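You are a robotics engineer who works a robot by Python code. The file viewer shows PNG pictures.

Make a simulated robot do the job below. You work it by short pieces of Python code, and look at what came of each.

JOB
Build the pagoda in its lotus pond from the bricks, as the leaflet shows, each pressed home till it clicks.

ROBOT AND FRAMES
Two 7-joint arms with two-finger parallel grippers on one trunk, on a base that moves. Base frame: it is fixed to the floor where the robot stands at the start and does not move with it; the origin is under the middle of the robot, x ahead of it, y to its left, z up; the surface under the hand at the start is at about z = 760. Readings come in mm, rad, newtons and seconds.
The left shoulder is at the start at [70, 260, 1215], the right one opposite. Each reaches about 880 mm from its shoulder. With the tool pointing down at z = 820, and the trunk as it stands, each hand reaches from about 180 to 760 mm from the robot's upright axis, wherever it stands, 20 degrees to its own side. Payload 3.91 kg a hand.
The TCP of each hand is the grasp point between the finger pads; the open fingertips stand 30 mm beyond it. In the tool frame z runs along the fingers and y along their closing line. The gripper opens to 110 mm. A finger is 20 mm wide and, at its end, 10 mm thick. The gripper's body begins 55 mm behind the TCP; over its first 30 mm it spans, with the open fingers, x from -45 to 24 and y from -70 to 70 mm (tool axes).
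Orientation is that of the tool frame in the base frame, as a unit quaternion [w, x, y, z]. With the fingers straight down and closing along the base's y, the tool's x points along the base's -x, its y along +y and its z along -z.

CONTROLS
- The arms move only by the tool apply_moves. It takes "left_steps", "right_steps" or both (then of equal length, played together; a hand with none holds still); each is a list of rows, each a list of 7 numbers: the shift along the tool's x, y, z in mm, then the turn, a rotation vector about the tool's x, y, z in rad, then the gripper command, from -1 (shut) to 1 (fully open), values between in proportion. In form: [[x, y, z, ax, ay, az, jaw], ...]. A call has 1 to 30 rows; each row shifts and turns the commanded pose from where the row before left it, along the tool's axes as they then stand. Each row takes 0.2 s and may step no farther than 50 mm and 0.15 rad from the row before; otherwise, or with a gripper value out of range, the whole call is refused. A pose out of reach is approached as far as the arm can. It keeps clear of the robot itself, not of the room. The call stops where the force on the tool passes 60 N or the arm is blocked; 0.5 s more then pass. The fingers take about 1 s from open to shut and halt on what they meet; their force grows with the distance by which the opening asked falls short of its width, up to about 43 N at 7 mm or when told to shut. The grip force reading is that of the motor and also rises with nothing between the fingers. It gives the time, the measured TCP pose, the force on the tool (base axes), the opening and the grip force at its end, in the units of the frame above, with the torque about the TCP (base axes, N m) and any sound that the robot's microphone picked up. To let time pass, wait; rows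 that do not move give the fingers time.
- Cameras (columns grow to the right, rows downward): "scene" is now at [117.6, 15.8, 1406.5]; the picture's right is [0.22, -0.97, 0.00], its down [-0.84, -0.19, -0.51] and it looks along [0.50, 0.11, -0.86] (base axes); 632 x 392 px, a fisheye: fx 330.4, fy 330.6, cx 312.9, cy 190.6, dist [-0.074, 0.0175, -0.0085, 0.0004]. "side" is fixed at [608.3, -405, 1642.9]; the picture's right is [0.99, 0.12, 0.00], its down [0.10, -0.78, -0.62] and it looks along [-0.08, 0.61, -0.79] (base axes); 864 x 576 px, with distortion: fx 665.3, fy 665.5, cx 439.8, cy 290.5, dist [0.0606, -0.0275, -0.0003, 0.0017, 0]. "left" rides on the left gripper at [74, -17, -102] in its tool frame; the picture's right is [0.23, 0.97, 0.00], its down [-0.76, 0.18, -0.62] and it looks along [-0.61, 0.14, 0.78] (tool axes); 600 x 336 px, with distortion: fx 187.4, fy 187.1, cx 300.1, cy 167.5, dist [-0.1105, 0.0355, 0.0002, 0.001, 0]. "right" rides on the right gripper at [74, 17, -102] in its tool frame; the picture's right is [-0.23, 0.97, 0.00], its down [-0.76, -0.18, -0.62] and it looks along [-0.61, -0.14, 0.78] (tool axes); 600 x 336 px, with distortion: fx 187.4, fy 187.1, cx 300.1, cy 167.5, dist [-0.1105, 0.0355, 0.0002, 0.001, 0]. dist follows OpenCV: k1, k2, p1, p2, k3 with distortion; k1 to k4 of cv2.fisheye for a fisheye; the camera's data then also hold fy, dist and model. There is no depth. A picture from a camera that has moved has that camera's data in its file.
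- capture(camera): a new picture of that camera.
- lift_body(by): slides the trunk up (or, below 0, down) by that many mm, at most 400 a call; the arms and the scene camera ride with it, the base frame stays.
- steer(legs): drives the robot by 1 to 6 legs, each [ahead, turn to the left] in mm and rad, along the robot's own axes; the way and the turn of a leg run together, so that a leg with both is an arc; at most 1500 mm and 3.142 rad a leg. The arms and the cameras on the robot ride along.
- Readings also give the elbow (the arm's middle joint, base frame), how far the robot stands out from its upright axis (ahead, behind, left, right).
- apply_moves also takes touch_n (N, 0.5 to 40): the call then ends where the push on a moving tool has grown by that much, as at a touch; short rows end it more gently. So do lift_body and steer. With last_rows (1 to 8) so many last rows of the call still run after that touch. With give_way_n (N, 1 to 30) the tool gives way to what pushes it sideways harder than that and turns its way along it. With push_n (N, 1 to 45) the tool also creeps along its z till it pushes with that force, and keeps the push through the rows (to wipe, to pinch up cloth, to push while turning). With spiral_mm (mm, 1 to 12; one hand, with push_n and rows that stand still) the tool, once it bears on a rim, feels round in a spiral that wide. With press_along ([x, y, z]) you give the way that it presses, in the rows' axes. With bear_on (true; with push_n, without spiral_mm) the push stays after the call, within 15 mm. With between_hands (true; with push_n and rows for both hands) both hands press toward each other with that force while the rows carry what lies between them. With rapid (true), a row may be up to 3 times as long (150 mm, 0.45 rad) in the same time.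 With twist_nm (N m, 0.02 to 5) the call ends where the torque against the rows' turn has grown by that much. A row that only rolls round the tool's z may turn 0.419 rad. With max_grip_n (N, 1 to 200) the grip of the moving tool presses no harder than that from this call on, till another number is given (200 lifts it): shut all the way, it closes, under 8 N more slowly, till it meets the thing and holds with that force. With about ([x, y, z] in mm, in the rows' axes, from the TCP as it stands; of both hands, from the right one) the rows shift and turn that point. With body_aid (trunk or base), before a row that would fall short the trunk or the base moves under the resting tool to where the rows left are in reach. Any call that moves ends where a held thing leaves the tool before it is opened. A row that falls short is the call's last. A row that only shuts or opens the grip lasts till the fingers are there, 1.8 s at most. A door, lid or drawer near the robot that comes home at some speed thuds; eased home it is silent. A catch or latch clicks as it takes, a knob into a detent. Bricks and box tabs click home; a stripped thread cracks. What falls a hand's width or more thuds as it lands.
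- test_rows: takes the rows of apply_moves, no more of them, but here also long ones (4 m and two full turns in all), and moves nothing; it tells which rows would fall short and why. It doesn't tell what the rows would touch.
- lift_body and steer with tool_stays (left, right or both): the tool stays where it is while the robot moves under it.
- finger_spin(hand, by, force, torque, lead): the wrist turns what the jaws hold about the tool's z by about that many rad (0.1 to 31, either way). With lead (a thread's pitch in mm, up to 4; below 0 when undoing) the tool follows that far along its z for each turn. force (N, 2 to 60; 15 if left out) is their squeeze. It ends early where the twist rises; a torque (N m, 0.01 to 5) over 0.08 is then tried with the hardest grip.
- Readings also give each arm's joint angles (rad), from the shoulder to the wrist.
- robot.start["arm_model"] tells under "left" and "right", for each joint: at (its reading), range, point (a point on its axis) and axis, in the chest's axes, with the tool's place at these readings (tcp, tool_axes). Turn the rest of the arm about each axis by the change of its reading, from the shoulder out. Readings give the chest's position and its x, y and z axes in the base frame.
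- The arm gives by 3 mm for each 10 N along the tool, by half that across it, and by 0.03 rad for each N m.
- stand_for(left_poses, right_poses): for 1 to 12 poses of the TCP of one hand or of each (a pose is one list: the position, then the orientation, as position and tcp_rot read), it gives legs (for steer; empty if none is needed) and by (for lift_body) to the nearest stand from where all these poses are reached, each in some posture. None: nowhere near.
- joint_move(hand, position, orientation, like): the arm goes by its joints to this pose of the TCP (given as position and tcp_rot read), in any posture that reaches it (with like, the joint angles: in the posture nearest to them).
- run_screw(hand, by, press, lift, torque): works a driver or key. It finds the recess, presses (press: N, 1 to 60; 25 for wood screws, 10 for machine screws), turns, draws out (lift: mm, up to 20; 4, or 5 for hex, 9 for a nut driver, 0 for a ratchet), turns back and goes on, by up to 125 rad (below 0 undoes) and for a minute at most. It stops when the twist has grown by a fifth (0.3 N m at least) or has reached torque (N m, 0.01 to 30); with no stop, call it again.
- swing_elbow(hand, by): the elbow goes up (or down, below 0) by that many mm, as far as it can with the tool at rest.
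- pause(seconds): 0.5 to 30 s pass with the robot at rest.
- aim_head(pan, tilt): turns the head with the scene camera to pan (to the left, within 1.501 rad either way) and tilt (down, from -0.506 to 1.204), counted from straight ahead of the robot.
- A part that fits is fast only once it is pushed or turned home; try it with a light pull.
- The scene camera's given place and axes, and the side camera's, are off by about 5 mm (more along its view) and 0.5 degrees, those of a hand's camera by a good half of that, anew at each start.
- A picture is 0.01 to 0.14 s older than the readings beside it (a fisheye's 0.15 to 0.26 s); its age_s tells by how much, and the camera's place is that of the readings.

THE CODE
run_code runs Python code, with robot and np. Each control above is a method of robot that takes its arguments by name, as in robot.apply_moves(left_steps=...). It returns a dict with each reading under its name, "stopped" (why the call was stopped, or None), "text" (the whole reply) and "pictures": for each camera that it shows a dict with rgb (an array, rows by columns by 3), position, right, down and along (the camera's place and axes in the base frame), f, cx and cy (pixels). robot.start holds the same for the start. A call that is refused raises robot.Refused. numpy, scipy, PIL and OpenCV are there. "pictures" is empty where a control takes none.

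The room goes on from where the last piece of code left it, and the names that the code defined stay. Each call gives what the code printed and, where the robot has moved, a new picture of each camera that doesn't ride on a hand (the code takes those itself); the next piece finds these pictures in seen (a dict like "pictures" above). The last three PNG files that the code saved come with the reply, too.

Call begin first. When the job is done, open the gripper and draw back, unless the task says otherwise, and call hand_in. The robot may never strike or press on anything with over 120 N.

Request:
begin()

```text
The code runs in /workdir/runs/start0.
t: 0.0
left_position: [487.2, 420.7, 1104.2]
left_tcp_rot: [0.0, 0.0, 1.0, 0.0]
left_ft_force: [-0.1, 0.3, 0.5]
left_ft_torque: [0.01, 0.03, -0.02]
left_opening: 110.0
left_grasp_force: 0.1
left_joint angles: [-0.597, 2.44, 0.447, 1.848, -1.025, 0.56, 2.464]
left_elbow: [261.7, 494.8, 1446.6]
right_position: [456.6, -19.0, 1039.6]
right_tcp_rot: [0.001, 0.0, 1.0, 0.0]
right_ft_force: [0.2, -0.2, -1.0]
right_ft_torque: [-0.01, 0.03, 0.0]
right_opening: 110.1
right_grasp_force: 0.1
right_joint angles: [1.937, 0.065, -1.749, 1.808, -1.333, 0.319, -2.965]
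right_elbow: [426.0, -253.9, 1347.2]
trunk travel left (down, up): [-725.0, 215.0]
robot x, y, heading: [-0.0, 1.2, -0.001]
stands out: [541.0, 284.0, 577.0, 326.0]
chest position: [0.7, 0.8, 1215.3]
chest axes: [[1.0, 0.0, -0.0002], [0.0, 1.0, -0.0002], [0.0002, 0.0002, 1.0]]
head pan, tilt: [0.227, 1.037]
at 0 s; pictures: scene, side
```

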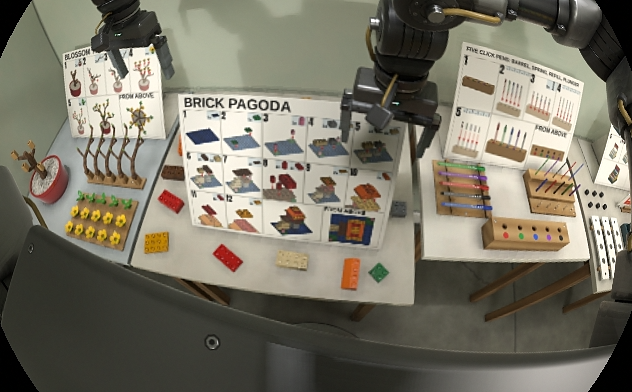

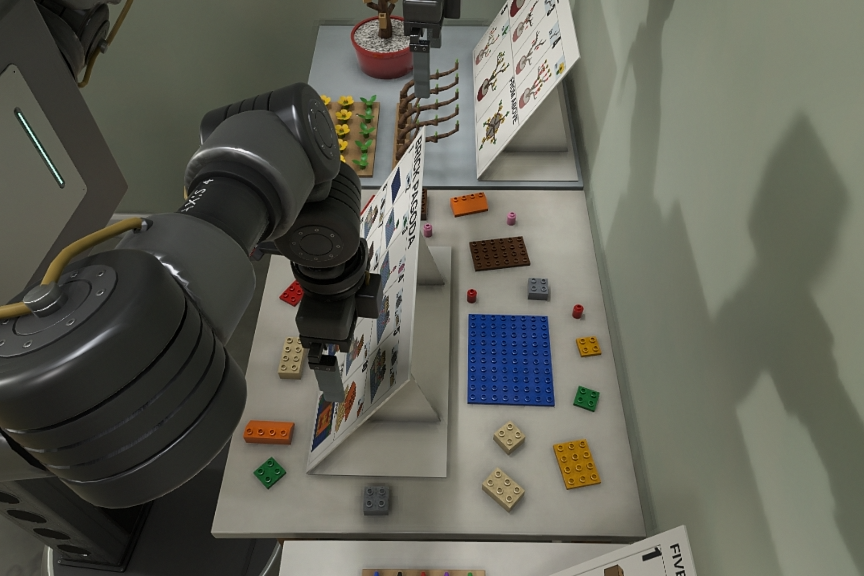

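```python
import numpy as np, cv2, os, time
from PIL import Image
print(os.getcwd())
print(robot.start.keys())
print(robot.start['arm_model'])
def save(name, arr, s=1):
    if s!=1: arr=cv2.resize(arr,None,fx=s,fy=s,interpolation=cv2.INTER_CUBIC)
    Image.fromarray(arr).save(name)
r=robot.capture(camera='right'); l=robot.capture(camera='left')
print(r.keys()); print({k:v for k,v in r['pictures']['right'].items() if k!='rgb'})
save('r.png',r['pictures']['right']['rgb'],2)
save('l.png',l['pictures']['left']['rgb'],2)
sc=robot.start['pictures']['scene']['rgb']
save('sc.png',sc[80:300,160:440],5)
print({k:v for k,v in robot.start['pictures']['scene'].items() if k!='rgb'})
print({k:v for k,v in robot.start['pictures']['side'].items() if k!='rgb'})
```

```text
/workdir/runs/start0
dict_keys(['stopped', 'text', 't', 'left_position', 'left_tcp_rot', 'left_ft_force', 'left_ft_torque', 'left_opening', 'left_grasp_force', 'left_joint angles', 'left_elbow', 'right_position', 'right_tcp_rot', 'right_ft_force', 'right_ft_torque', 'right_opening', 'right_grasp_force', 'right_joint angles', 'right_elbow', 'trunk travel left (down, up)', 'robot x, y, heading', 'stands out', 'chest position', 'chest axes', 'head pan, tilt', 'pictures', 'arm_model'])
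{'left': {'at': [-0.5976, 2.4398, 0.44611, 1.84813, -1.02538, 0.56008, 2.46475], 'range': [[-1.15192, 2.96706], [-0.40143, 2.56563], [-2.56563, 2.56563], [0.03491, 2.51327], [-1.46608, 1.46608], [-2.00713, 2.00713], [-3.00197, 3.00197]], 'point': [[69.8, 187.6, 0.1], [69.8, 259.9, 0.1], [118.6, 333.2, 71.8], [260.3, 494.0, 230.5], [455.0, 395.9, 144.9], [487.1, 421.7, 79.3], [487.1, 421.7, 24.3]], 'axis': [[0.0, -1.0, -0.0002], [0.8267, 0.0001, -0.5626], [-0.4296, -0.6455, -0.6314], [0.029, 0.689, -0.7241], [-0.6603, -0.5307, -0.5314], [-0.6265, 0.7794, 0.0001], [-0.0001, -0.0002, 1.0]], 'slides': [False, False, False, False, False, False, False], 'tcp': [487.1, 421.8, -110.7], 'tool_axes': [[-1.0, -0.0002, -0.0001], [-0.0002, 1.0, 0.0002], [0.0001, 0.0002, -1.0]]}, 'right': {'at': [1.93714, 0.06475, -1.74934, 1.80764, -1.33378, 0.31922, -2.96444], 'range': [[-1.15192, 2.96706], [-0.40143, 2.56563], [-2.56563, 2.56563], [0.03491, 2.51327], [-1.46608, 1.46608], [-2.00713, 2.00713], [-3.00197, 3.00197]], 'point': [[69.8, -188.0, 0.1], [69.8, -260.4, 0.0], [175.5, -267.7, 40.6], [426.1, -254.4, 130.9], [432.2, -24.1, 89.0], [456.1, -19.8, 15.4], [456.1, -19.8, -39.6]], 'axis': [[0.0, -1.0, -0.0002], [0.3583, 0.0002, -0.9336], [0.9317, -0.0648, 0.3575], [-0.3419, 0.177, 0.9229], [0.9345, 0.1675, 0.3141], [-0.1765, 0.9843, 0.0002], [0.0002, 0.0002, -1.0]], 'slides': [False, False, False, False, False, False, False], 'tcp': [456.2, -19.8, -174.6], 'tool_axes': [[-1.0, -0.0002, -0.0002], [-0.0002, 1.0, 0.0002], [0.0002, 0.0002, -1.0]]}}
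dict_keys(['stopped', 'text', 'taken', 'pictures'])
{'position': array([ 383.8,   -2.7, 1142.3]), 'right': array([0.2276, 0.9738, 0.001 ]), 'down': array([ 0.7615, -0.1785,  0.6232]), 'along': array([ 0.607 , -0.1411, -0.7821]), 'f': 187.4, 'cx': 300.1, 'cy': 167.5, 'fy': 187.1, 'dist': array([-0.1105,  0.0355,  0.0002,  0.001 ,  0.    ]), 'model': 'radial', 'age_s': 0.017}
{'position': array([ 117.6,   15.8, 1406.5]), 'right': array([ 2.242e-01, -9.745e-01,  1.000e-04]), 'down': array([-0.8391, -0.1931, -0.5085]), 'along': array([ 0.4956,  0.1139, -0.861 ]), 'f': 330.4, 'cx': 312.9, 'cy': 190.6, 'fy': 330.6, 'dist': array([-0.074 ,  0.0175, -0.0085,  0.0004]), 'model': 'fisheye', 'age_s': 0.17}
{'position': array([ 608.3, -405. , 1642.9]), 'right': array([0.9922, 0.1244, 0.    ]), 'down': array([ 0.0981, -0.7823, -0.6151]), 'along': array([-0.0765,  0.6104, -0.7884]), 'f': 665.3, 'cx': 439.8, 'cy': 290.5, 'fy': 665.5, 'dist': array([ 0.0606, -0.0275, -0.0003,  0.0017,  0.    ]), 'model': 'radial', 'age_s': 0.039}
at 0 s; pictures: r.png, l.png, sc.png
```

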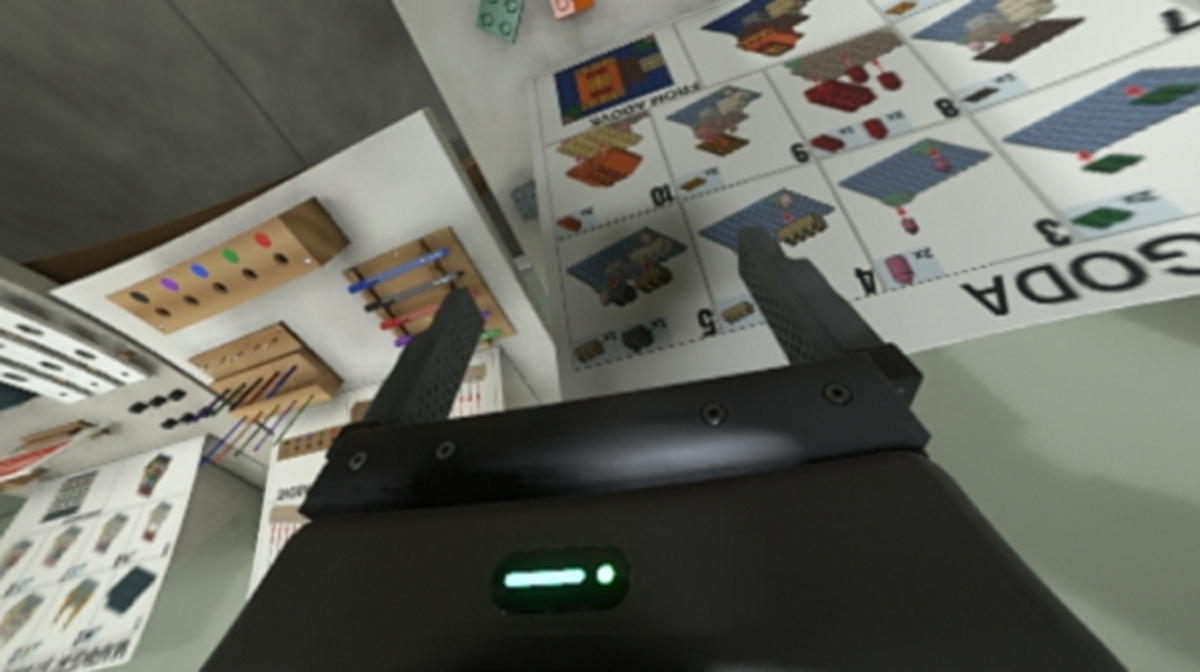

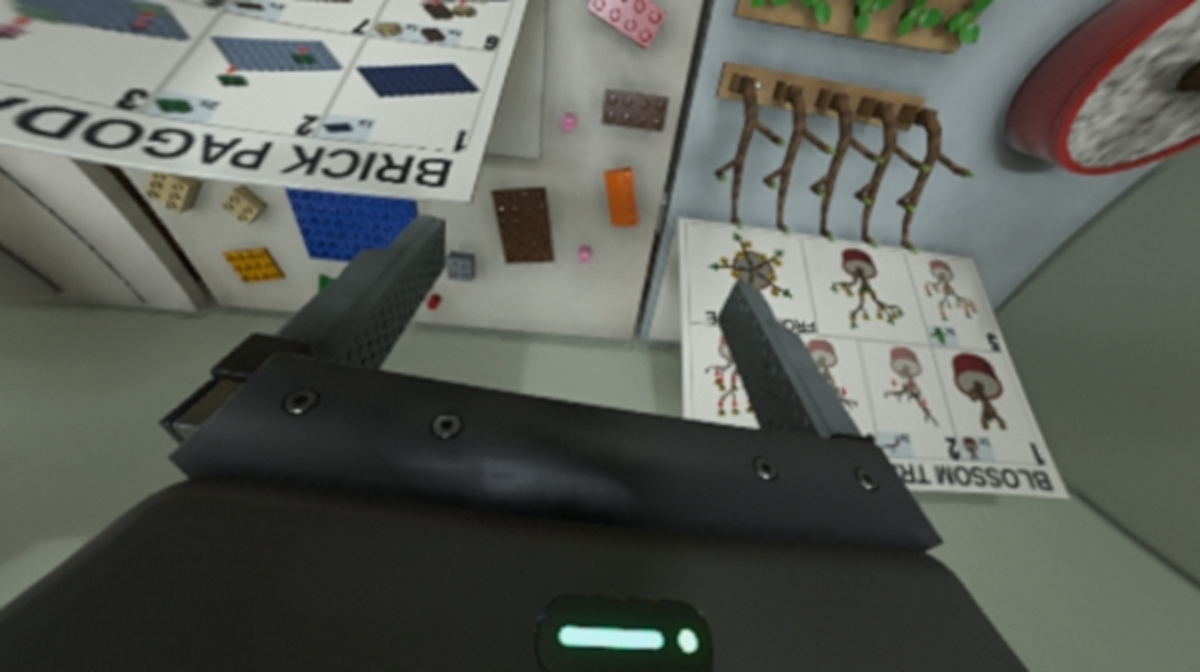

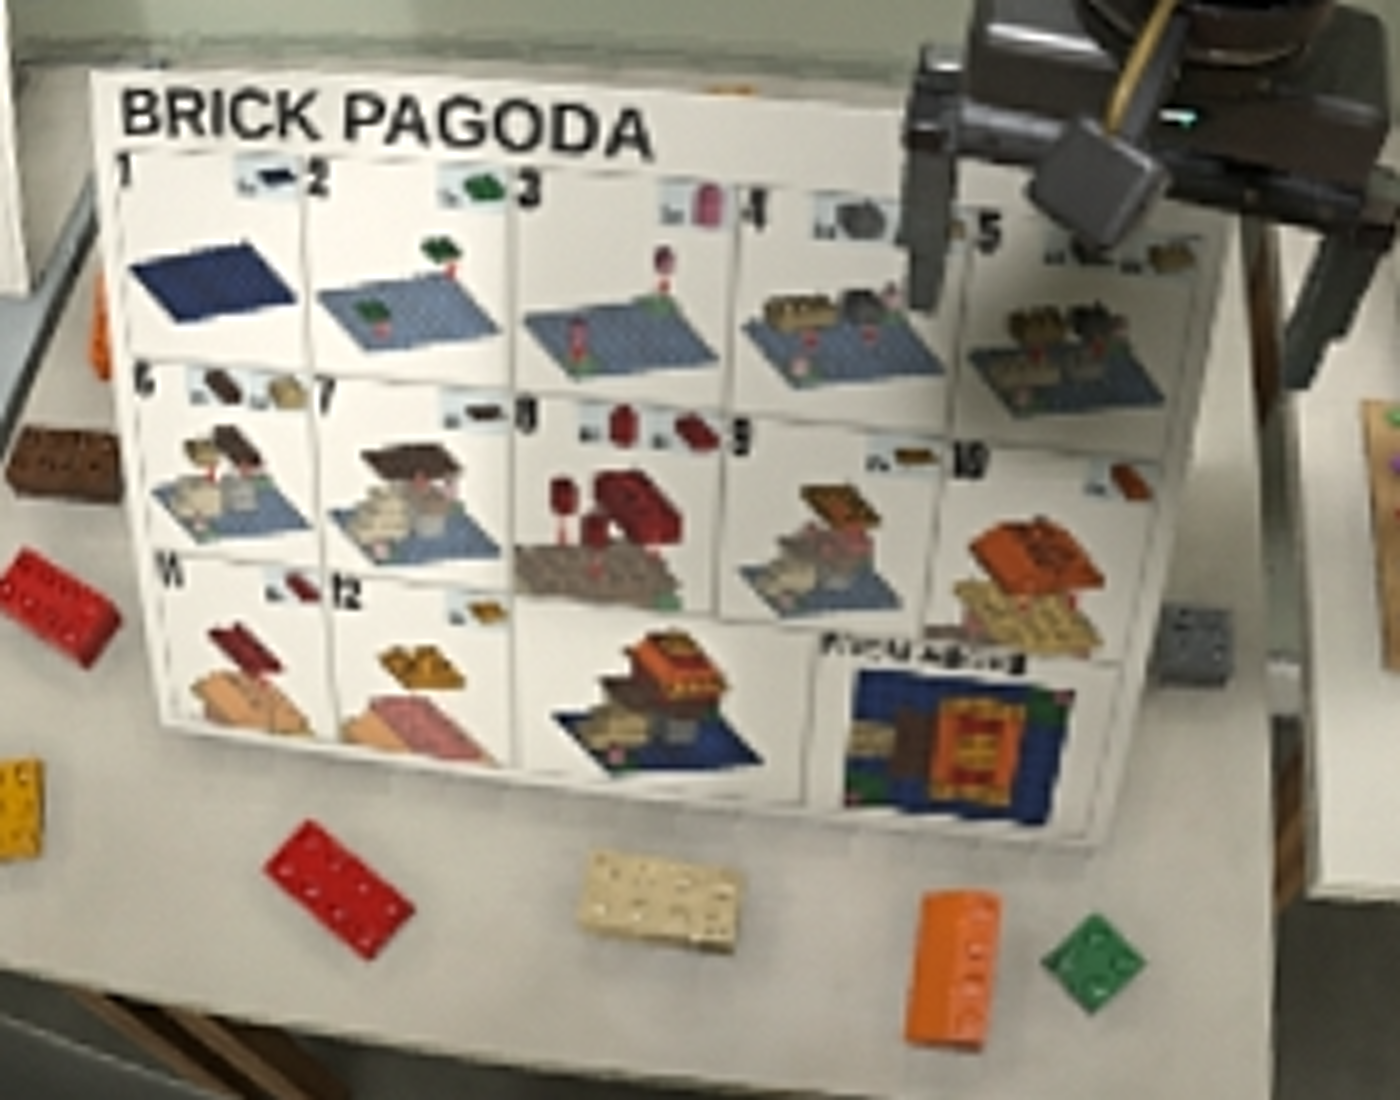

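```python
from scipy.spatial.transform import Rotation as Rot
def Kof(c): return np.array([[c['f'],0,c['cx']],[0,c.get('fy',c['f']),c['cy']],[0,0,1.]])
def Rcam(c):
    M=np.array([c['right'],c['down'],c['along']],float)
    U,_,Vt=np.linalg.svd(M); return U@Vt
def ray(c,uv):
    uv=np.array(uv,float).reshape(-1,1,2)
    if c['model']=='fisheye': n=cv2.fisheye.undistortPoints(uv,Kof(c),np.array(c['dist'],float))
    else: n=cv2.undistortPointsIter(uv,Kof(c),np.array(c['dist'],float),None,None,(3,100,1e-9))
    n=n.reshape(-1,2); d=np.c_[n,np.ones(len(n))]@Rcam(c)
    return d/np.linalg.norm(d,axis=1,keepdims=True)
def onz(c,uv,z):
    d=ray(c,uv); p=np.array(c['position'],float)
    return (p+d*((z-p[2])/d[:,2:3])).squeeze()
def proj(c,P):
    P=np.array(P,float).reshape(-1,3); q=(P-c['position'])@Rcam(c).T
    z=np.maximum(q[:,2],1e-6); x=q[:,0]/z; y=q[:,1]/z; D=c['dist']
    if c['model']=='fisheye':
        r=np.hypot(x,y); th=np.arctan(r); td=th*(1+D[0]*th**2+D[1]*th**4+D[2]*th**6+D[3]*th**8); s=td/np.maximum(r,1e-9)
        xd,yd=x*s,y*s
    else:
        r2=x*x+y*y; s=1+D[0]*r2+D[1]*r2*r2+D[4]*r2**3
        xd=x*s+2*D[2]*x*y+D[3]*(r2+2*x*x); yd=y*s+D[2]*(r2+2*y*y)+2*D[3]*x*y
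    out=np.c_[c['f']*xd+c['cx'],c.get('fy',c['f'])*yd+c['cy']]
    out[q[:,2]<=1e-6]=-1e4
    return out
def tri(obs):
    A=np.zeros((3,3));b=np.zeros(3);L=[]
    for c,uv in obs:
        d=ray(c,uv)[0];M=np.eye(3)-np.outer(d,d);A+=M;b+=M@c['position'];L.append((M,c['position']))
    P=np.linalg.solve(A,b)
    return P,[round(float(np.linalg.norm(M@(P-p))),1) for M,p in L]
def ortho(c,x0,x1,y0,y1,z,s=4):
    # top view: up = +x, left = +y
    xs=np.arange(x1,x0,-1/s); ys=np.arange(y1,y0,-1/s)
    X,Y=np.meshgrid(xs,ys,indexing='ij')
    uv=proj(c,np.c_[X.ravel(),Y.ravel(),np.full(X.size,z)]).astype(np.float32)
    return cv2.remap(c['rgb'],uv[:,0].reshape(X.shape),uv[:,1].reshape(X.shape),cv2.INTER_CUBIC)
np.set_printoptions(precision=1,suppress=True,linewidth=150)
S0=robot.start['pictures']['side']; C0=robot.start['pictures']['scene']
L0=l['pictures']['left']; R0=r['pictures']['right']
print('leaflet TL',tri([(S0,(424,127)),(C0,(178,94)),(L0,(236,100))]))
print('leaflet BR',tri([(S0,(307,471)),(C0,(380,249))]))
print('leaflet TR',tri([(S0,(411,378)),(R0,(280,200))]))
for n,uv in dict(bTL=(469,314),bTR=(548,316),bBL=(468,403),bBR=(554,406),tNR=(212,533),tFR=(645,537),tFL=(583,190),footR=(447,476),footL=(451,247)).items():
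    print(n,onz(S0,uv,760))
save('side.png',S0['rgb'][170:550,200:660],3)
o=ortho(S0,250,900,-250,500,765,1.6); save('o.png',o)
```

```text
leaflet TL (array([ 486.6,  359.6, 1027. ]), [4.9, 3.8, 1.5])
leaflet BR (array([380.2, -65.2, 769.8]), [3.5, 3.5])
leaflet TR (array([ 526.7,  -50.1, 1015.4]), [8.3, 8.3])
bTL [576.1 236.  760. ]
bTR [704.2 248.1 760. ]
bBL [590.5  73.6 760. ]
bBR [716.8  84.8 760. ]
tNR [ 278.4 -154.6  760. ]
tFR [835.8 -89.5 760. ]
tFL [762.  552.2 760. ]
footR [572.7 -41.8 760. ]
footL [530.1 378.  760. ]
at 0 s; pictures: side.png, o.png
```

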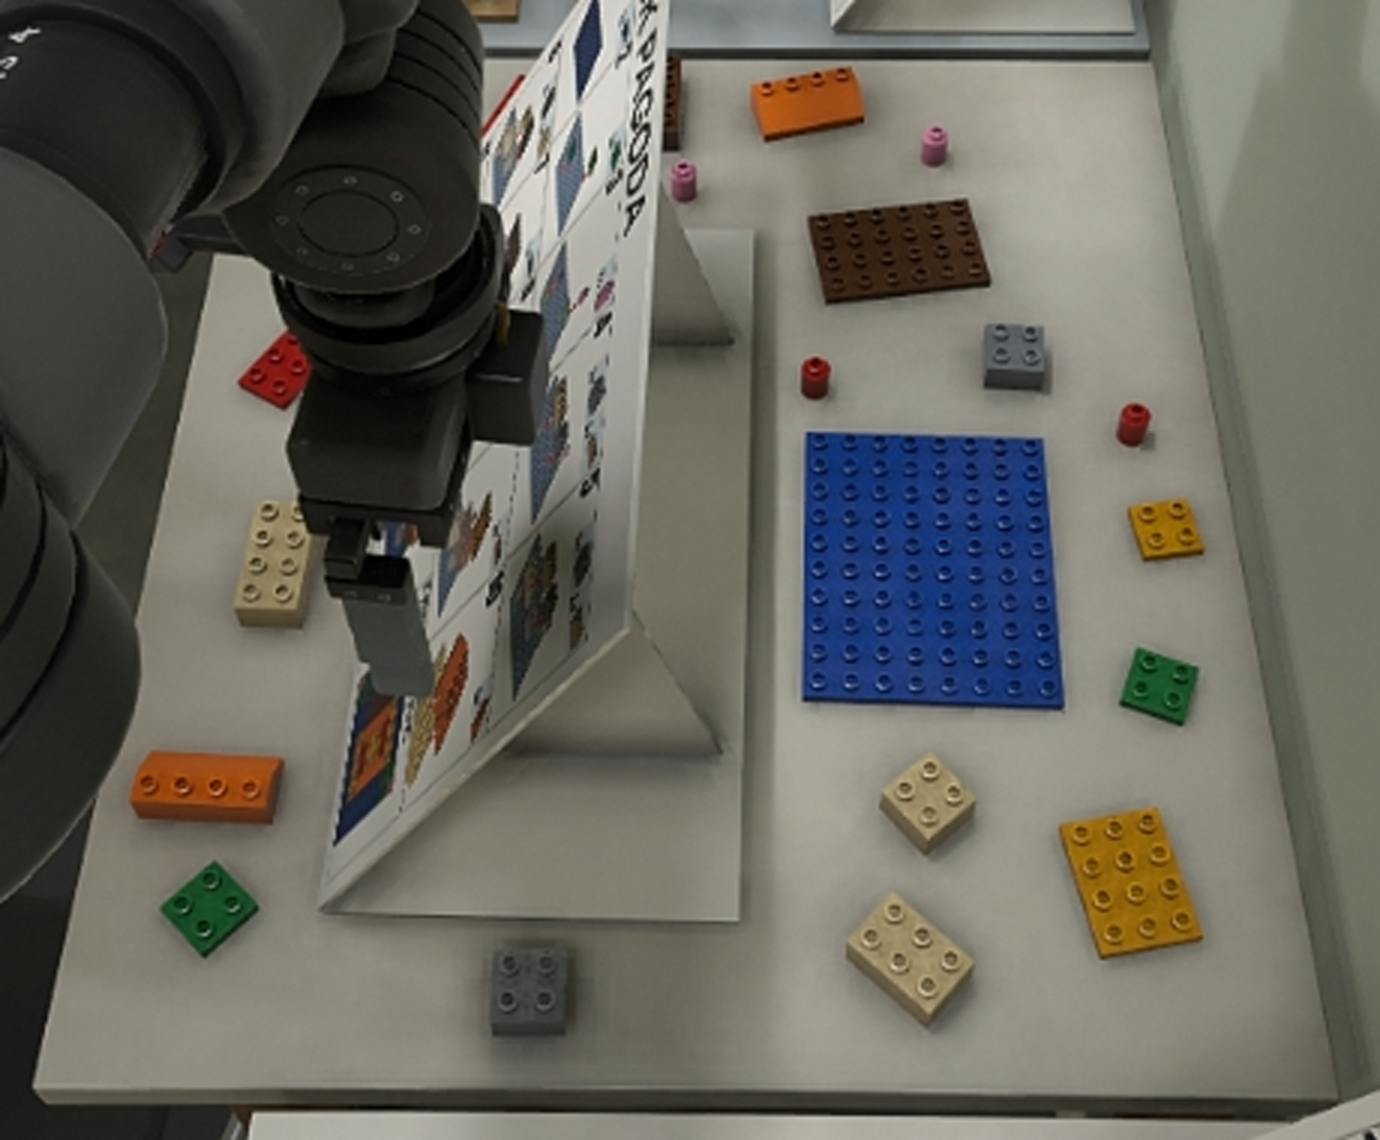

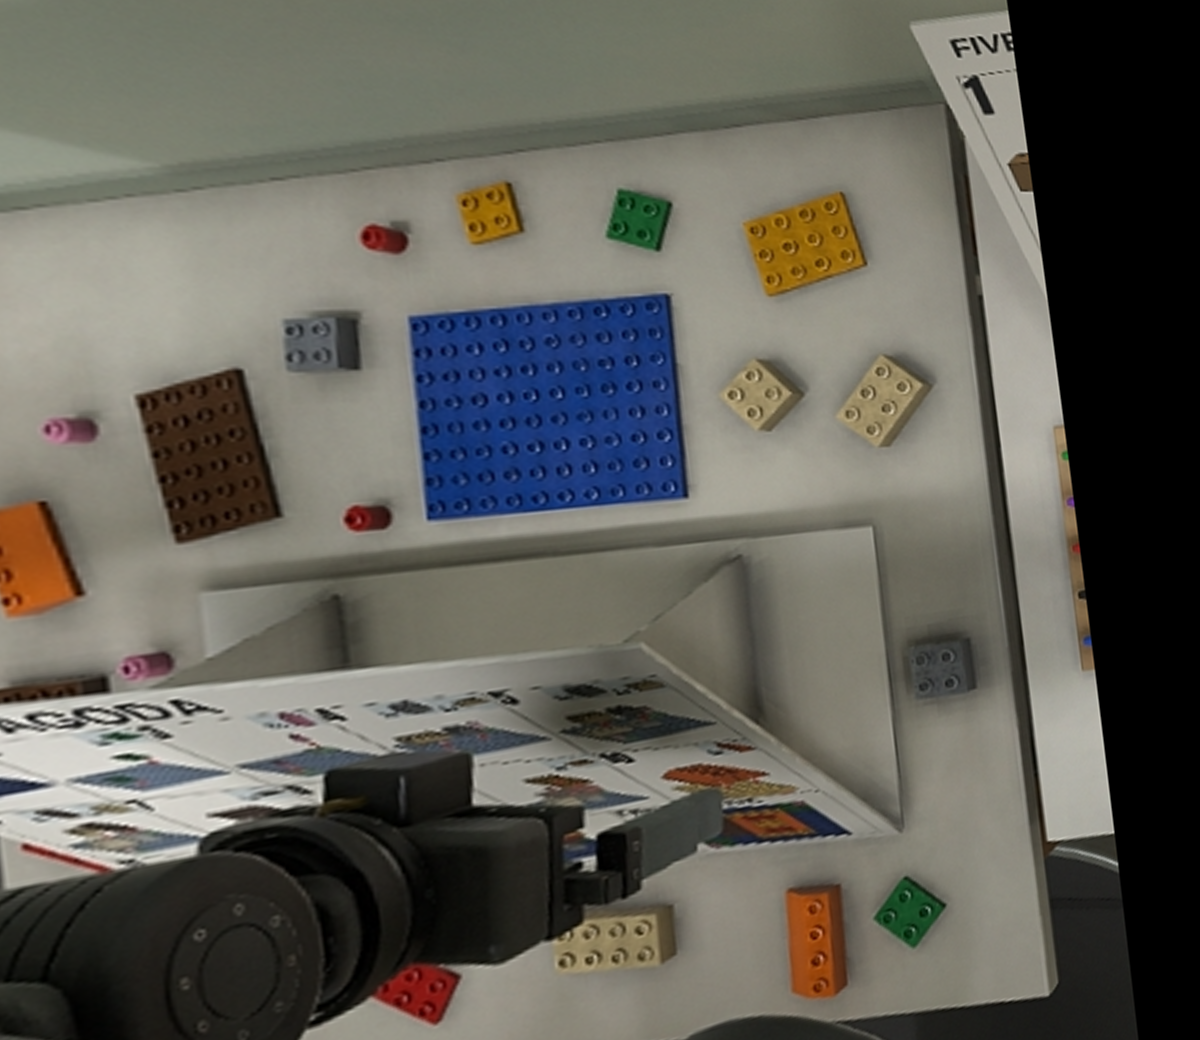

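```python
AM=robot.start['arm_model']
ST=dict(robot.start)
def upd(res):
    for k,v in res.items():
        if k not in('pictures',): ST[k]=v
    return res
def q2R(q): return Rot.from_quat([q[1],q[2],q[3],q[0]]).as_matrix()
def R2q(R):
    q=Rot.from_matrix(R).as_quat(); return [float(q[3]),float(q[0]),float(q[1]),float(q[2])]
def pose(h): return np.array(ST[h+'_position'],float), q2R(ST[h+'_tcp_rot'])
def rodr(a,t):
    K=np.array([[0,-a[2],a[1]],[a[2],0,-a[0]],[-a[1],a[0],0]]); return np.eye(3)+np.sin(t)*K+(1-np.cos(t))*K@K
AMn={h:dict(at=np.array(AM[h]['at']),pt=np.array(AM[h]['point']),ax=np.array([np.array(a)/np.linalg.norm(a) for a in AM[h]['axis']]),tcp=np.array(AM[h]['tcp']),T=np.array(AM[h]['tool_axes']).T,rng=np.array(AM[h]['range'])) for h in('left','right')}
def chest(): return np.array(ST['chest position'],float), np.array(ST['chest axes'],float).T
def fk(h,q,ch=None):
    m=AMn[h]; cp,cR=ch if ch is not None else chest()
    R=cR.copy(); t=cp.copy(); P=[];A=[]
    for i in range(7):
        P.append(R@m['pt'][i]+t); A.append(R@m['ax'][i])
        Ri=rodr(m['ax'][i],q[i]-m['at'][i])
        t=t+R@(m['pt'][i]-Ri@m['pt'][i]); R=R@Ri
    return np.array(P),np.array(A),R@m['tcp']+t,R@m['T']
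img=S0['rgb'].copy()
for h in('left','right'):
    P,A,tp,tR=fk(h,ST[h+'_joint angles']); print(P,tp)
    uv=proj(S0,np.vstack([P,tp]))
    for a,b in zip(uv[:-1],uv[1:]): cv2.line(img,tuple(int(x) for x in a),tuple(int(x) for x in b),(255,0,0),1)
    for p,u in zip(P,uv):
        d=np.dot(p-S0['position'],S0['along']); cv2.circle(img,tuple(int(x) for x in u),int(45*665/d),(0,255,0),1)
save('a.png',img,1.6)
t=robot.test_rows(right_steps=[[0,0,-50,0,0,0,1],[50,0,0,0,-0.15,0,1]])
print(t)
```

```text
[[  70.5  188.4 1215.3]
 [  70.5  260.7 1215.3]
 [ 119.3  334.  1287.1]
 [ 260.9  494.8 1445.8]
 [ 455.7  396.5 1360.5]
 [ 487.9  422.2 1294.9]
 [ 487.9  422.2 1239.9]] [ 488.1  422.2 1104.9]
[[  70.5 -187.2 1215.4]
 [  70.5 -259.6 1215.3]
 [ 176.2 -266.9 1255.9]
 [ 426.8 -253.7 1346.1]
 [ 432.9  -23.4 1304.2]
 [ 456.7  -19.  1230.6]
 [ 456.7  -18.9 1175.6]] [ 456.8  -18.8 1040.6]
{'stopped': None, 'text': 'every row is in reach', 'every row is in reach': '', 'pictures': {}}
at 0 s; pictures: scene, side, a.png
```

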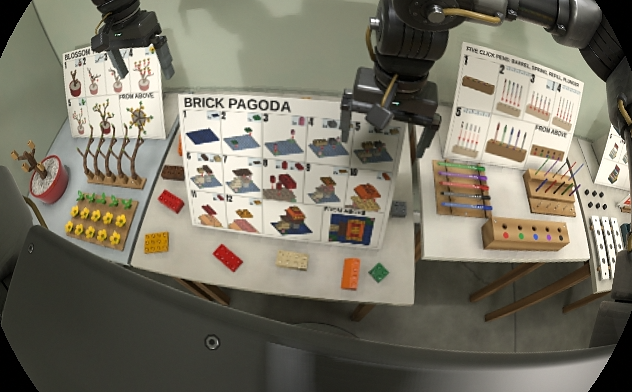

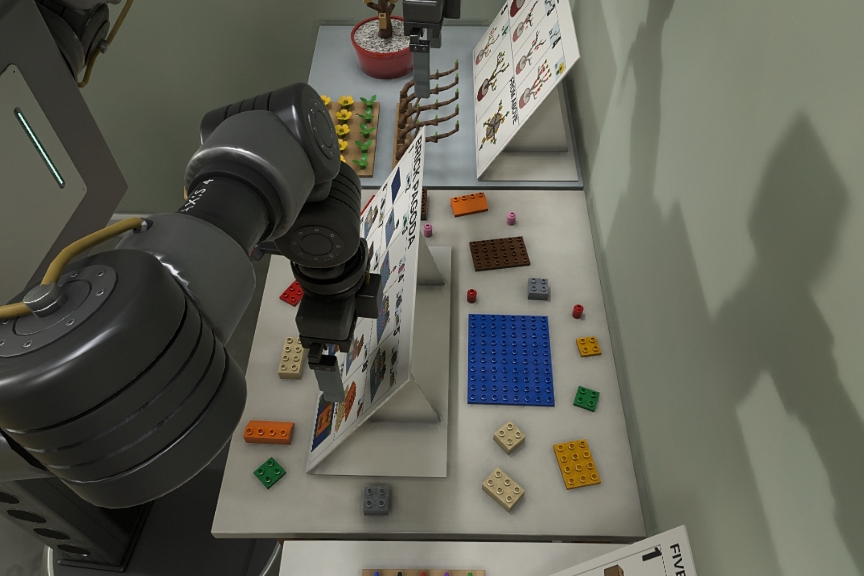

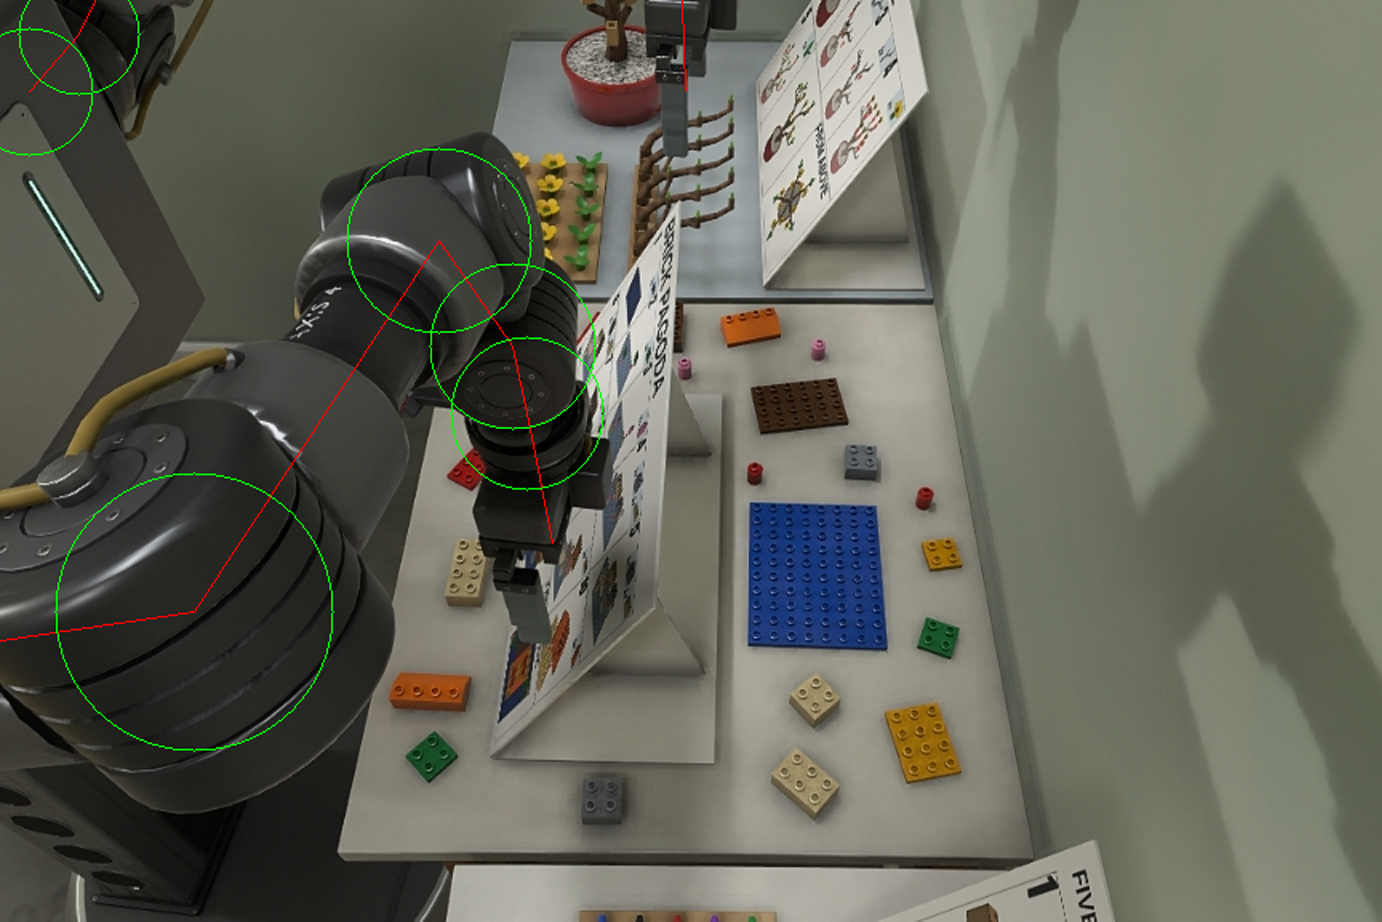

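```python
print('blossom BR',tri([(S0,(477,178)),(C0,(164,139)),(L0,(339.5,110))]))
print('blossom TR',tri([(S0,(579,56)),(C0,(160,35))]))
print('blossom TL',tri([(L0,(534,248)),(C0,(62,52))]))
print('pens TL',tri([(S0,(684,525)),(C0,(463,42))]))
print('pens BL',onz(C0,(443,159),765))
print('table NR',tri([(S0,(212,533)),(C0,(414,304))]))
print('table NL',onz(C0,(132,266),760))
print('twig top',tri([(S0,(457,125)),(C0,(139,137)),(L0,(367,113))]))
def rows_to(p0,R0,p1,R1,jaw,step=30,astep=0.12,nmin=1):
    rv=Rot.from_matrix(R0.T@R1).as_rotvec(); d=np.array(p1,float)-p0
    n=int(max(nmin,np.ceil(np.linalg.norm(d)/step),np.ceil(np.linalg.norm(rv)/astep)))
    rows=[];R=R0.copy(); dR=Rot.from_rotvec(rv/n).as_matrix()
    for i in range(n):
        rows.append([float(x) for x in R.T@(d/n)]+[float(x) for x in rv/n]+[float(jaw)]); R=R@dR
    return rows
JAW={'left':1.0,'right':1.0}
def jw(mm): return float(np.clip(mm/55-1,-1,1))
LASTP={}
def mv(h,rows,**kw):
    res=None
    for i in range(0,len(rows),30):
        res=upd(robot.apply_moves(**{h+'_steps':rows[i:i+30]},**kw)); JAW[h]=rows[i:i+30][-1][6]
        LASTP.update(res['pictures'])
        if res['stopped']: break
    return res
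def goto(h,p,R=None,jaw=None,step=30,astep=0.12,test=True,**kw):
    p0,R0=pose(h); R=R0 if R is None else R; jaw=JAW[h] if jaw is None else jaw
    rows=rows_to(p0,R0,p,R,jaw,step,astep)
    if test and len(rows)<=30:
        t=robot.test_rows(**{h+'_steps':rows})
        if 'every row is in reach' not in t['text']: raise RuntimeError(t['text'])
    res=mv(h,rows,**kw)
    if res['stopped']: print('STOPPED',res['stopped'])
    return res
def cap(c): return robot.capture(camera=c)['pictures'][c]
def Rdown(yaw,tilt=0):
    # yaw 0: closing along y, camera toward -x ; tilt>0 swings the fingers away from the camera side
    return Rot.from_euler('z',yaw).as_matrix()@Rot.from_euler('y',-tilt).as_matrix()@np.diag([-1.,1,-1])
print(Rdown(0,0.5))
```

```text
blossom BR (array([557. , 538.9, 772.2]), [7.0, 5.1, 2.8])
blossom TR (array([ 708.4,  559.9, 1022.5]), [9.5, 9.5])
blossom TL (array([ 641.3,  937. , 1036.8]), [1.7, 1.7])
pens TL (array([ 795. , -179.5, 1041.9]), [4.8, 4.8])
pens BL [ 654.  -204.7  765. ]
table NR (array([ 276.4, -157.1,  760.5]), [3.2, 3.2])
table NL [199.6 462.4 760. ]
twig top (array([513.6, 571.9, 850.8]), [17.8, 20.2, 10.1])
[[-0.9  0.   0.5]
 [ 0.   1.   0. ]
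 [-0.5  0.  -0.9]]
at 0 s; pictures: none, as the robot has not moved
```

```python
from scipy.spatial import cKDTree
from scipy.optimize import least_squares
def quad(a,b,c,d,sp=5):
    a,b,c,d=[np.array(x,float) for x in(a,b,c,d)]
    n=int(max(np.linalg.norm(b-a),np.linalg.norm(c-d))/sp)+2; m=int(max(np.linalg.norm(d-a),np.linalg.norm(c-b))/sp)+2
    s,t=np.meshgrid(np.linspace(0,1,n),np.linspace(0,1,m)); s=s.ravel()[:,None];t=t.ravel()[:,None]
    return (a*(1-s)+b*s)*(1-t)+(d*(1-s)+c*s)*t
LBR=np.array([379,-65,763.]);LTR=np.array([527,-50,1024.]);LTL=np.array([485,364,1026.]);LBL=np.array([337,349,763.])
def build_obs():
    global OBS,TREE
    o=[quad(LBR,LTR,LTL,LBL,4)]
    for p in[(551,42,762),(527,292,762)]:
        p=np.array(p,float); e=np.array([0.995,0.1,0])
        o.append(quad(p,p-e*175,p-e*50+[0,0,215],p-e*50+[0,0,215]))
    o.append(quad((557,535,765),(708,556,1032),(640,965,1036),(490,945,765),8))
    o.append(quad((654,-200,765),(797,-176,1042),(860,-590,1042),(715,-615,765),8))
    o.append(quad((915,-700,700),(915,-700,1600),(722,1000,1600),(722,1000,700),12)) # wall
    o.append(quad((430,545,880),(540,555,880),(520,760,880),(410,750,880),8)) # twigs
    o.append(quad((430,545,880),(540,555,880),(540,555,765),(430,545,765),8))
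    o.append(quad((350,-200,830),(650,-200,830),(650,-500,900),(350,-500,900),10)) # pens
    OBS=np.vstack(o); TREE=cKDTree(OBS)
build_obs()
def gsph(h,op):
    s=[]
    for sg in(-1,1):
        for z in(22,8,-6): s.append((0,sg*(op/2+5),z,12))
        for z in(-22,-40): s.append((0,sg*(op/2+9),z,16))
    for y in(-52,-26,0,26,52):
        for z in(-72,-95): s.append((5,y,z,24)); s.append((-26,y*0.8,z,24))
    s+= [(-30,0,-115,28),(0,0,-115,45),(0,0,-145,46),(76,17 if h=='right' else -17,-110,33),(50,0,-120,25)]
    return np.array(s,float)
def spheres(h,q,op=110,ch=None):
    P,A,tp,tR=fk(h,q,ch); g=gsph(h,op)
    C=[tp+g[:,:3]@tR.T]; r=[g[:,3]]
    for a,b,ra,rb,n in[(P[5],P[4],54,64,4),(P[4],P[3],56,56,9),(P[3],P[1],78,70,8)]:
        t=np.linspace(0,1,n); C.append(a+np.outer(t,b-a)); r.append(ra+(rb-ra)*t)
    return np.vstack(C),np.concatenate(r),len(g)
def clear(h,q=None,op=None,ch=None):
    q=ST[h+'_joint angles'] if q is None else q; op=ST[h+'_opening'] if op is None else op
    C,r,n=spheres(h,q,op,ch); d=TREE.query(C)[0]-r
    return round(float(d[:n].min())),round(float(d[n:].min()))
def ik(h,p,R,q0,ch=None,wq=1.0,wc=0,op=60,want=60):
    m=AMn[h]; lo=m['rng'][:,0]+0.02; hi=m['rng'][:,1]-0.02; q0=np.clip(np.array(q0,float),lo+1e-4,hi-1e-4)
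    def f(q):
        P,A,tp,tR=fk(h,q,ch); e=[tp-p,300*Rot.from_matrix(R.T@tR).as_rotvec(),wq*(q-q0)]
        if wc:
            C,r,n=spheres(h,q,op,ch); d=TREE.query(C[n:])[0]-r[n:]; e.append(wc*np.maximum(0,want-d))
        return np.concatenate(e)
    s=least_squares(f,q0,bounds=(lo,hi),max_nfev=60)
    return s.x,float(np.linalg.norm(s.fun[:6]))
def path_check(h,wps,op=None,q=None,ch=None,verbose=True):
    q=np.array(ST[h+'_joint angles']) if q is None else q; _,_,p0,R0=fk(h,q,ch); out=[]
    for p1,R1 in wps:
        p1=np.array(p1,float); rv=Rot.from_matrix(R0.T@R1).as_rotvec(); n=int(max(1,np.linalg.norm(p1-p0)/25,np.linalg.norm(rv)/0.15))
        mn=[999,999];me=0
        for i in range(1,n+1):
            q,e=ik(h,p0+(p1-p0)*i/n,R0@Rot.from_rotvec(rv*i/n).as_matrix(),q,ch); c=clear(h,q,op,ch); mn=[min(mn[0],c[0]),min(mn[1],c[1])]; me=max(me,e)
        out.append((mn,me,q)); p0,R0=p1,R1
        if verbose: print(p1,'clear',mn,'err',round(me,1),np.round(q,2).tolist())
    return out
print(clear('left'),clear('right'))
Lu=(LBR-LBL)/np.linalg.norm(LBR-LBL); Lv=(LTR-LBR)/np.linalg.norm(LTR-LBR); Ln=np.cross(Lu,Lv); print(Lu,Lv,Ln)
def Lp(u,v,d=0): return LBL+Lu*u+Lv*v+Ln*d
wps=[(Lp(350,230,65),Rdown(0.1,0.3)),(Lp(340,230,58),Rdown(0.1,0.5)),(Lp(340,140,58),Rdown(0.1,0.5)),(Lp(340,70,58),Rdown(0.1,0.4))]
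path_check('right',wps);
```

```text
(45, 221) (38, 163)
[ 0.1 -1.   0. ] [0.5 0.  0.9] [-0.9 -0.1  0.5]
[429.5   6.6 995. ] clear [37, 157] err 0.0 [1.9, -0.06, -1.8, 2.05, -1.32, -0.1, -2.71]
[434.5  17.1 991.5] clear [27, 167] err 0.0 [1.92, -0.16, -1.86, 2.11, -1.38, -0.29, -2.53]
[390.2  12.6 913.4] clear [27, 166] err 0.0 [1.77, -0.3, -2.02, 2.17, -1.41, -0.47, -2.31]
[355.7   9.1 852.5] clear [28, 150] err 0.0 [1.62, -0.32, -2.11, 2.12, -1.37, -0.53, -2.33]
at 0 s; pictures: none, as the robot has not moved
```

```python
def lrect(c,u0,u1,v0,v1,s=5,d=0):
    U,V=np.meshgrid(np.arange(u0,u1,1/s),np.arange(v1,v0,-1/s))
    P=LBL+U.reshape(-1,1)*Lu+V.reshape(-1,1)*Lv+Ln*d
    uv=proj(c,P).astype(np.float32)
    return cv2.remap(c['rgb'],uv[:,0].reshape(U.shape),uv[:,1].reshape(U.shape),cv2.INTER_CUBIC)
LP=[]
res=goto('right',Lp(340,265,58),Rdown(0.1,0.4),step=20)
print(res['text'])
c=cap('right');LP.append(c)
save('r.png',c['rgb'][::-1,::-1],2.5)
save('a.png',lrect(c,160,425,100,300,5))
```

```text
t: 1.4
left_position: [487.7, 420.7, 1103.9]
left_tcp_rot: [0.0, 0.0, 1.0, 0.0]
left_ft_force: [-0.4, -0.5, 0.9]
left_ft_torque: [-0.01, -0.01, -0.03]
left_opening: 110.0
left_grasp_force: 0.1
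left_joint angles: [-0.6, 2.44, 0.445, 1.848, -1.025, 0.559, 2.464]
left_elbow: [261.7, 494.8, 1446.6]
right_position: [452.3, 17.5, 1021.5]
right_tcp_rot: [0.195, -0.047, 0.98, 0.01]
right_ft_force: [0.2, -0.1, 0.6]
right_ft_torque: [0.0, 0.02, -0.01]
right_opening: 110.1
right_grasp_force: 0.0
right_joint angles: [2.033, -0.101, -1.878, 2.021, -1.223, -0.093, -2.705]
right_elbow: [407.0, -193.3, 1374.2]
right joints allow a turn about the tool's z of: [5.76, -0.349]
trunk travel left (down, up): [-725.0, 215.0]
robot x, y, heading: [-0.0, 1.2, -0.001]
stands out: [542.0, 284.0, 577.0, 323.0]
chest position: [-0.3, -0.4, 1215.4]
chest axes: [[1.0, 0.0, -0.0005], [0.0, 1.0, 0.0001], [0.0005, -0.0001, 1.0]]
head pan, tilt: [0.227, 1.037]
at 1 s; pictures: scene, side, r.png, a.png
```

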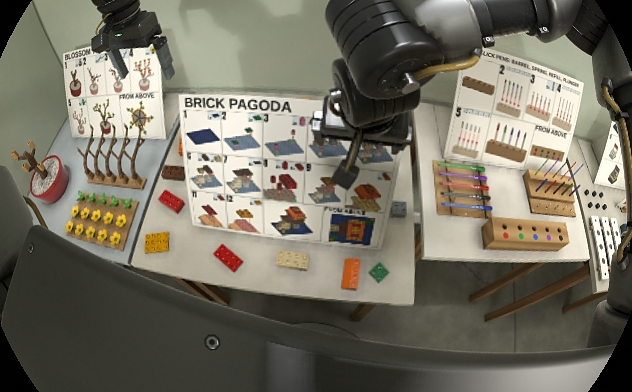

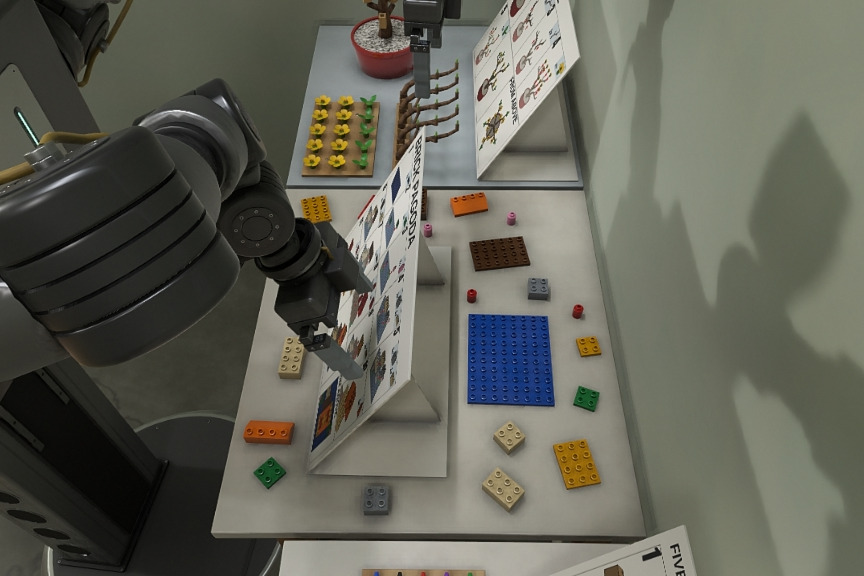

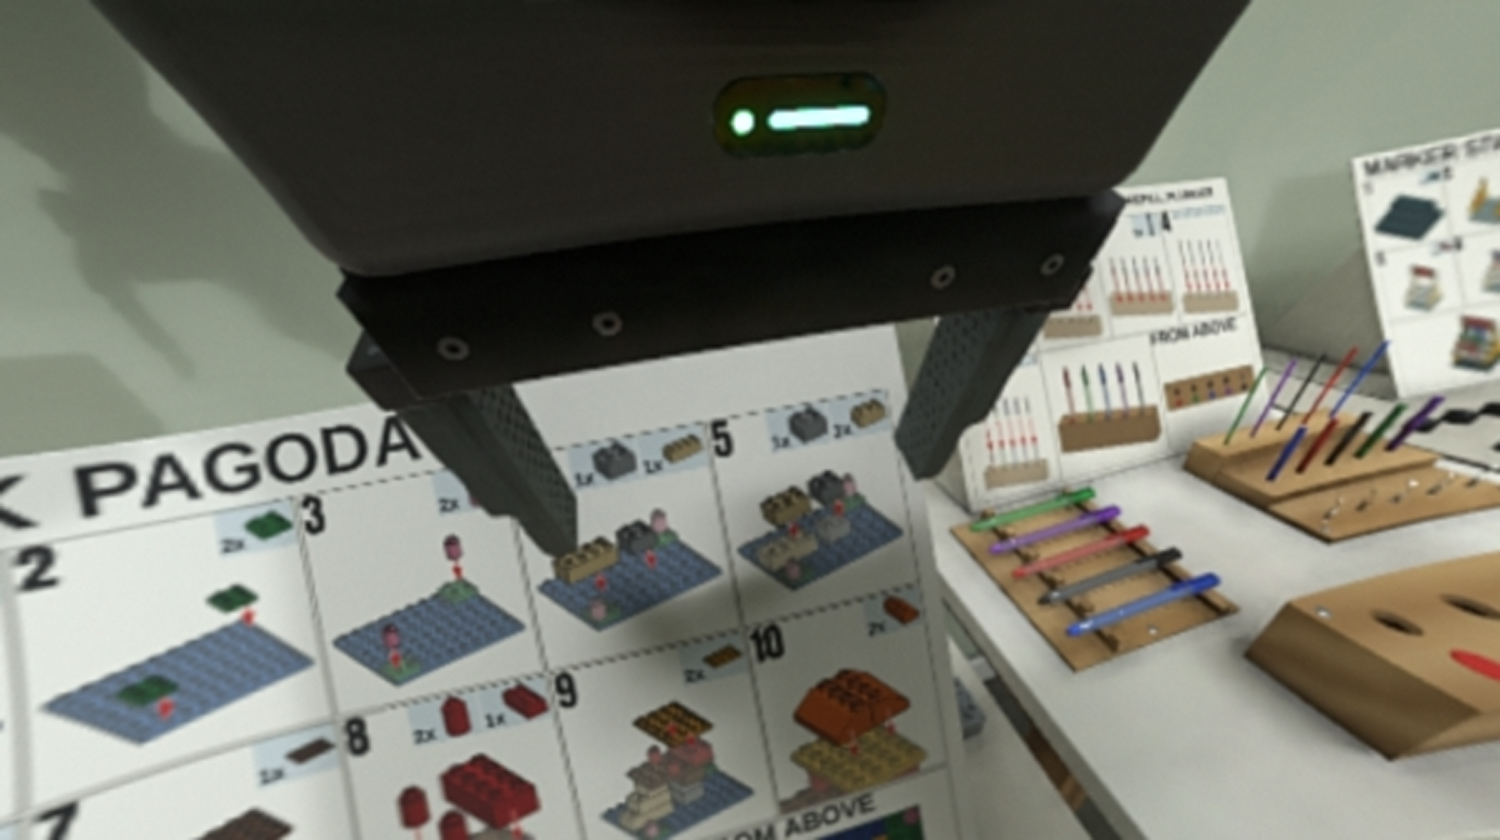

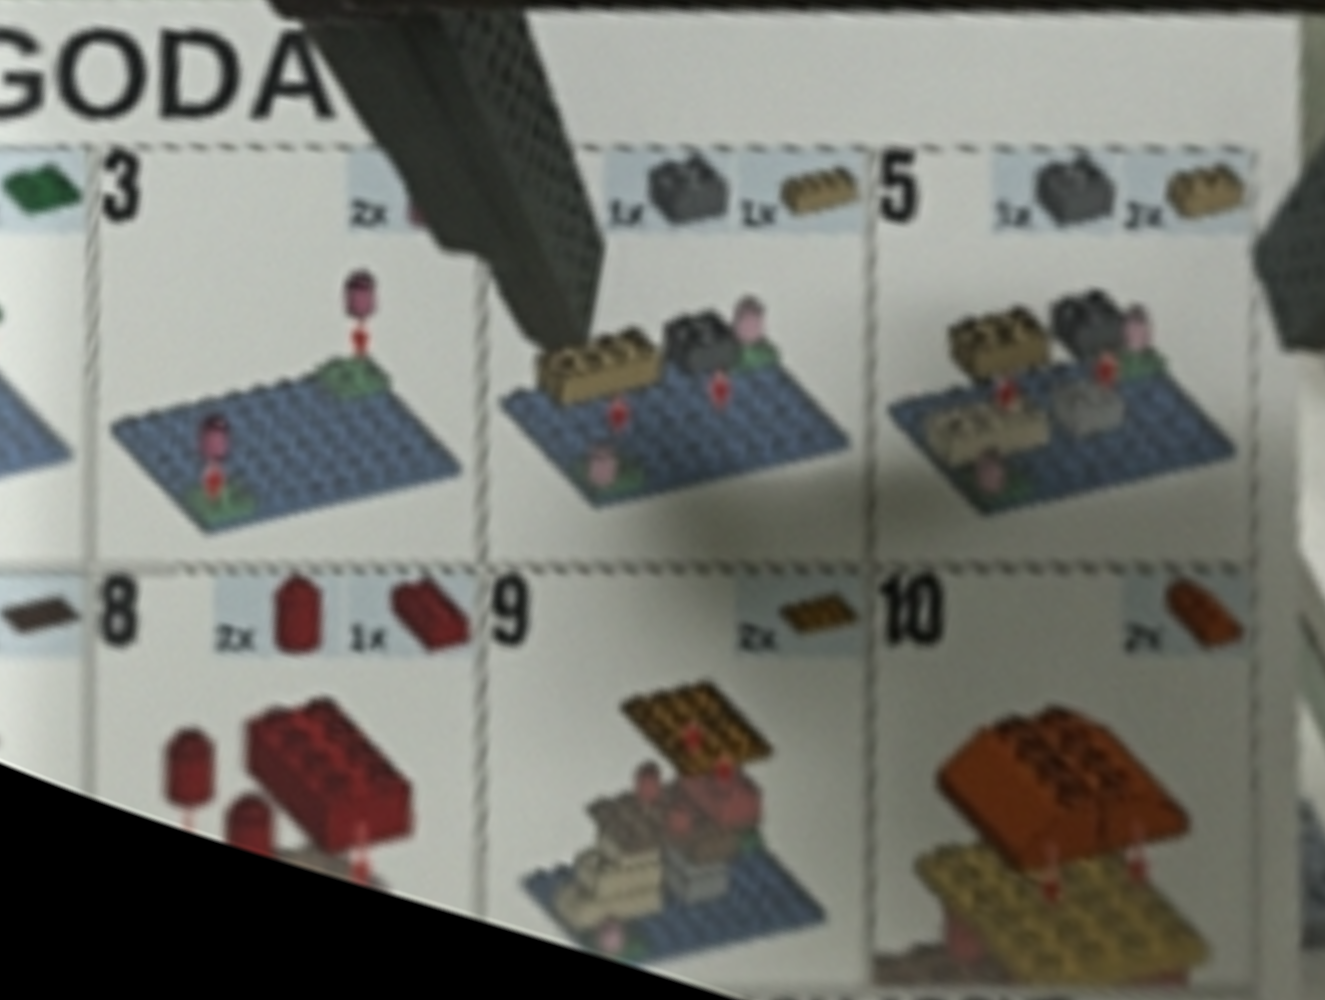

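```python
def gl(u,v,tilt,yaw=0.1,gap=22,h='right',roll=0):
    R=Rdown(yaw,tilt)@Rot.from_euler('z',roll).as_matrix()
    g=gsph(h,ST[h+'_opening']); d=-(((g[:,:3]@R.T)@Ln)-g[:,3]).min()+gap
    return Lp(u,v,d),R
wps=[gl(420,250,0.2),gl(430,170,0.2),gl(420,100,0.2),gl(340,100,0.2),gl(340,170,0.2),gl(260,170,0.2),gl(260,100,0.2),gl(180,100,0.2),gl(180,170,0.2),gl(180,260,0.2),gl(260,260,0.2)]
path_check('right',wps);
```

```text
[ 460.6  -60.6 1004.2] clear [22, 143] err 0.0 [1.98, 0.13, -1.92, 2.05, -1.17, 0.03, -2.93]
[422.2 -74.6 934.7] clear [22, 121] err 0.0 [1.85, 0.11, -2.0, 2.17, -1.15, -0.18, -2.81]
[386.7 -68.1 873.9] clear [22, 120] err 0.0 [1.71, 0.02, -2.09, 2.19, -1.15, -0.35, -2.71]
[378.6  11.5 873.9] clear [22, 119] err 0.0 [1.69, -0.18, -2.03, 2.02, -1.18, -0.26, -2.65]
[413.1  15.  934.7] clear [22, 119] err 0.0 [1.82, -0.12, -1.93, 1.98, -1.19, -0.11, -2.74]
[405.   94.6 934.7] clear [22, 120] err 0.0 [1.81, -0.31, -1.9, 1.75, -1.21, -0.03, -2.75]
[370.6  91.1 873.9] clear [22, 119] err 0.0 [1.69, -0.37, -2.0, 1.79, -1.18, -0.17, -2.67]
[362.5 170.7 873.9] clear [13, 110] err 32.2 [1.43, -0.38, -1.72, 1.55, -1.45, -0.32, -2.89]
[397.  174.2 934.7] clear [15, 112] err 29.8 [1.6, -0.38, -1.67, 1.51, -1.45, -0.16, -2.93]
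[ 441.3  178.6 1012.9] clear [19, 122] err 25.3 [1.86, -0.38, -1.7, 1.43, -1.36, 0.09, -2.98]
[ 449.4   99.1 1012.9] clear [22, 147] err 4.7 [1.88, -0.25, -1.73, 1.61, -1.36, 0.09, -2.95]
at 1 s; pictures: none, as the robot has not moved
```

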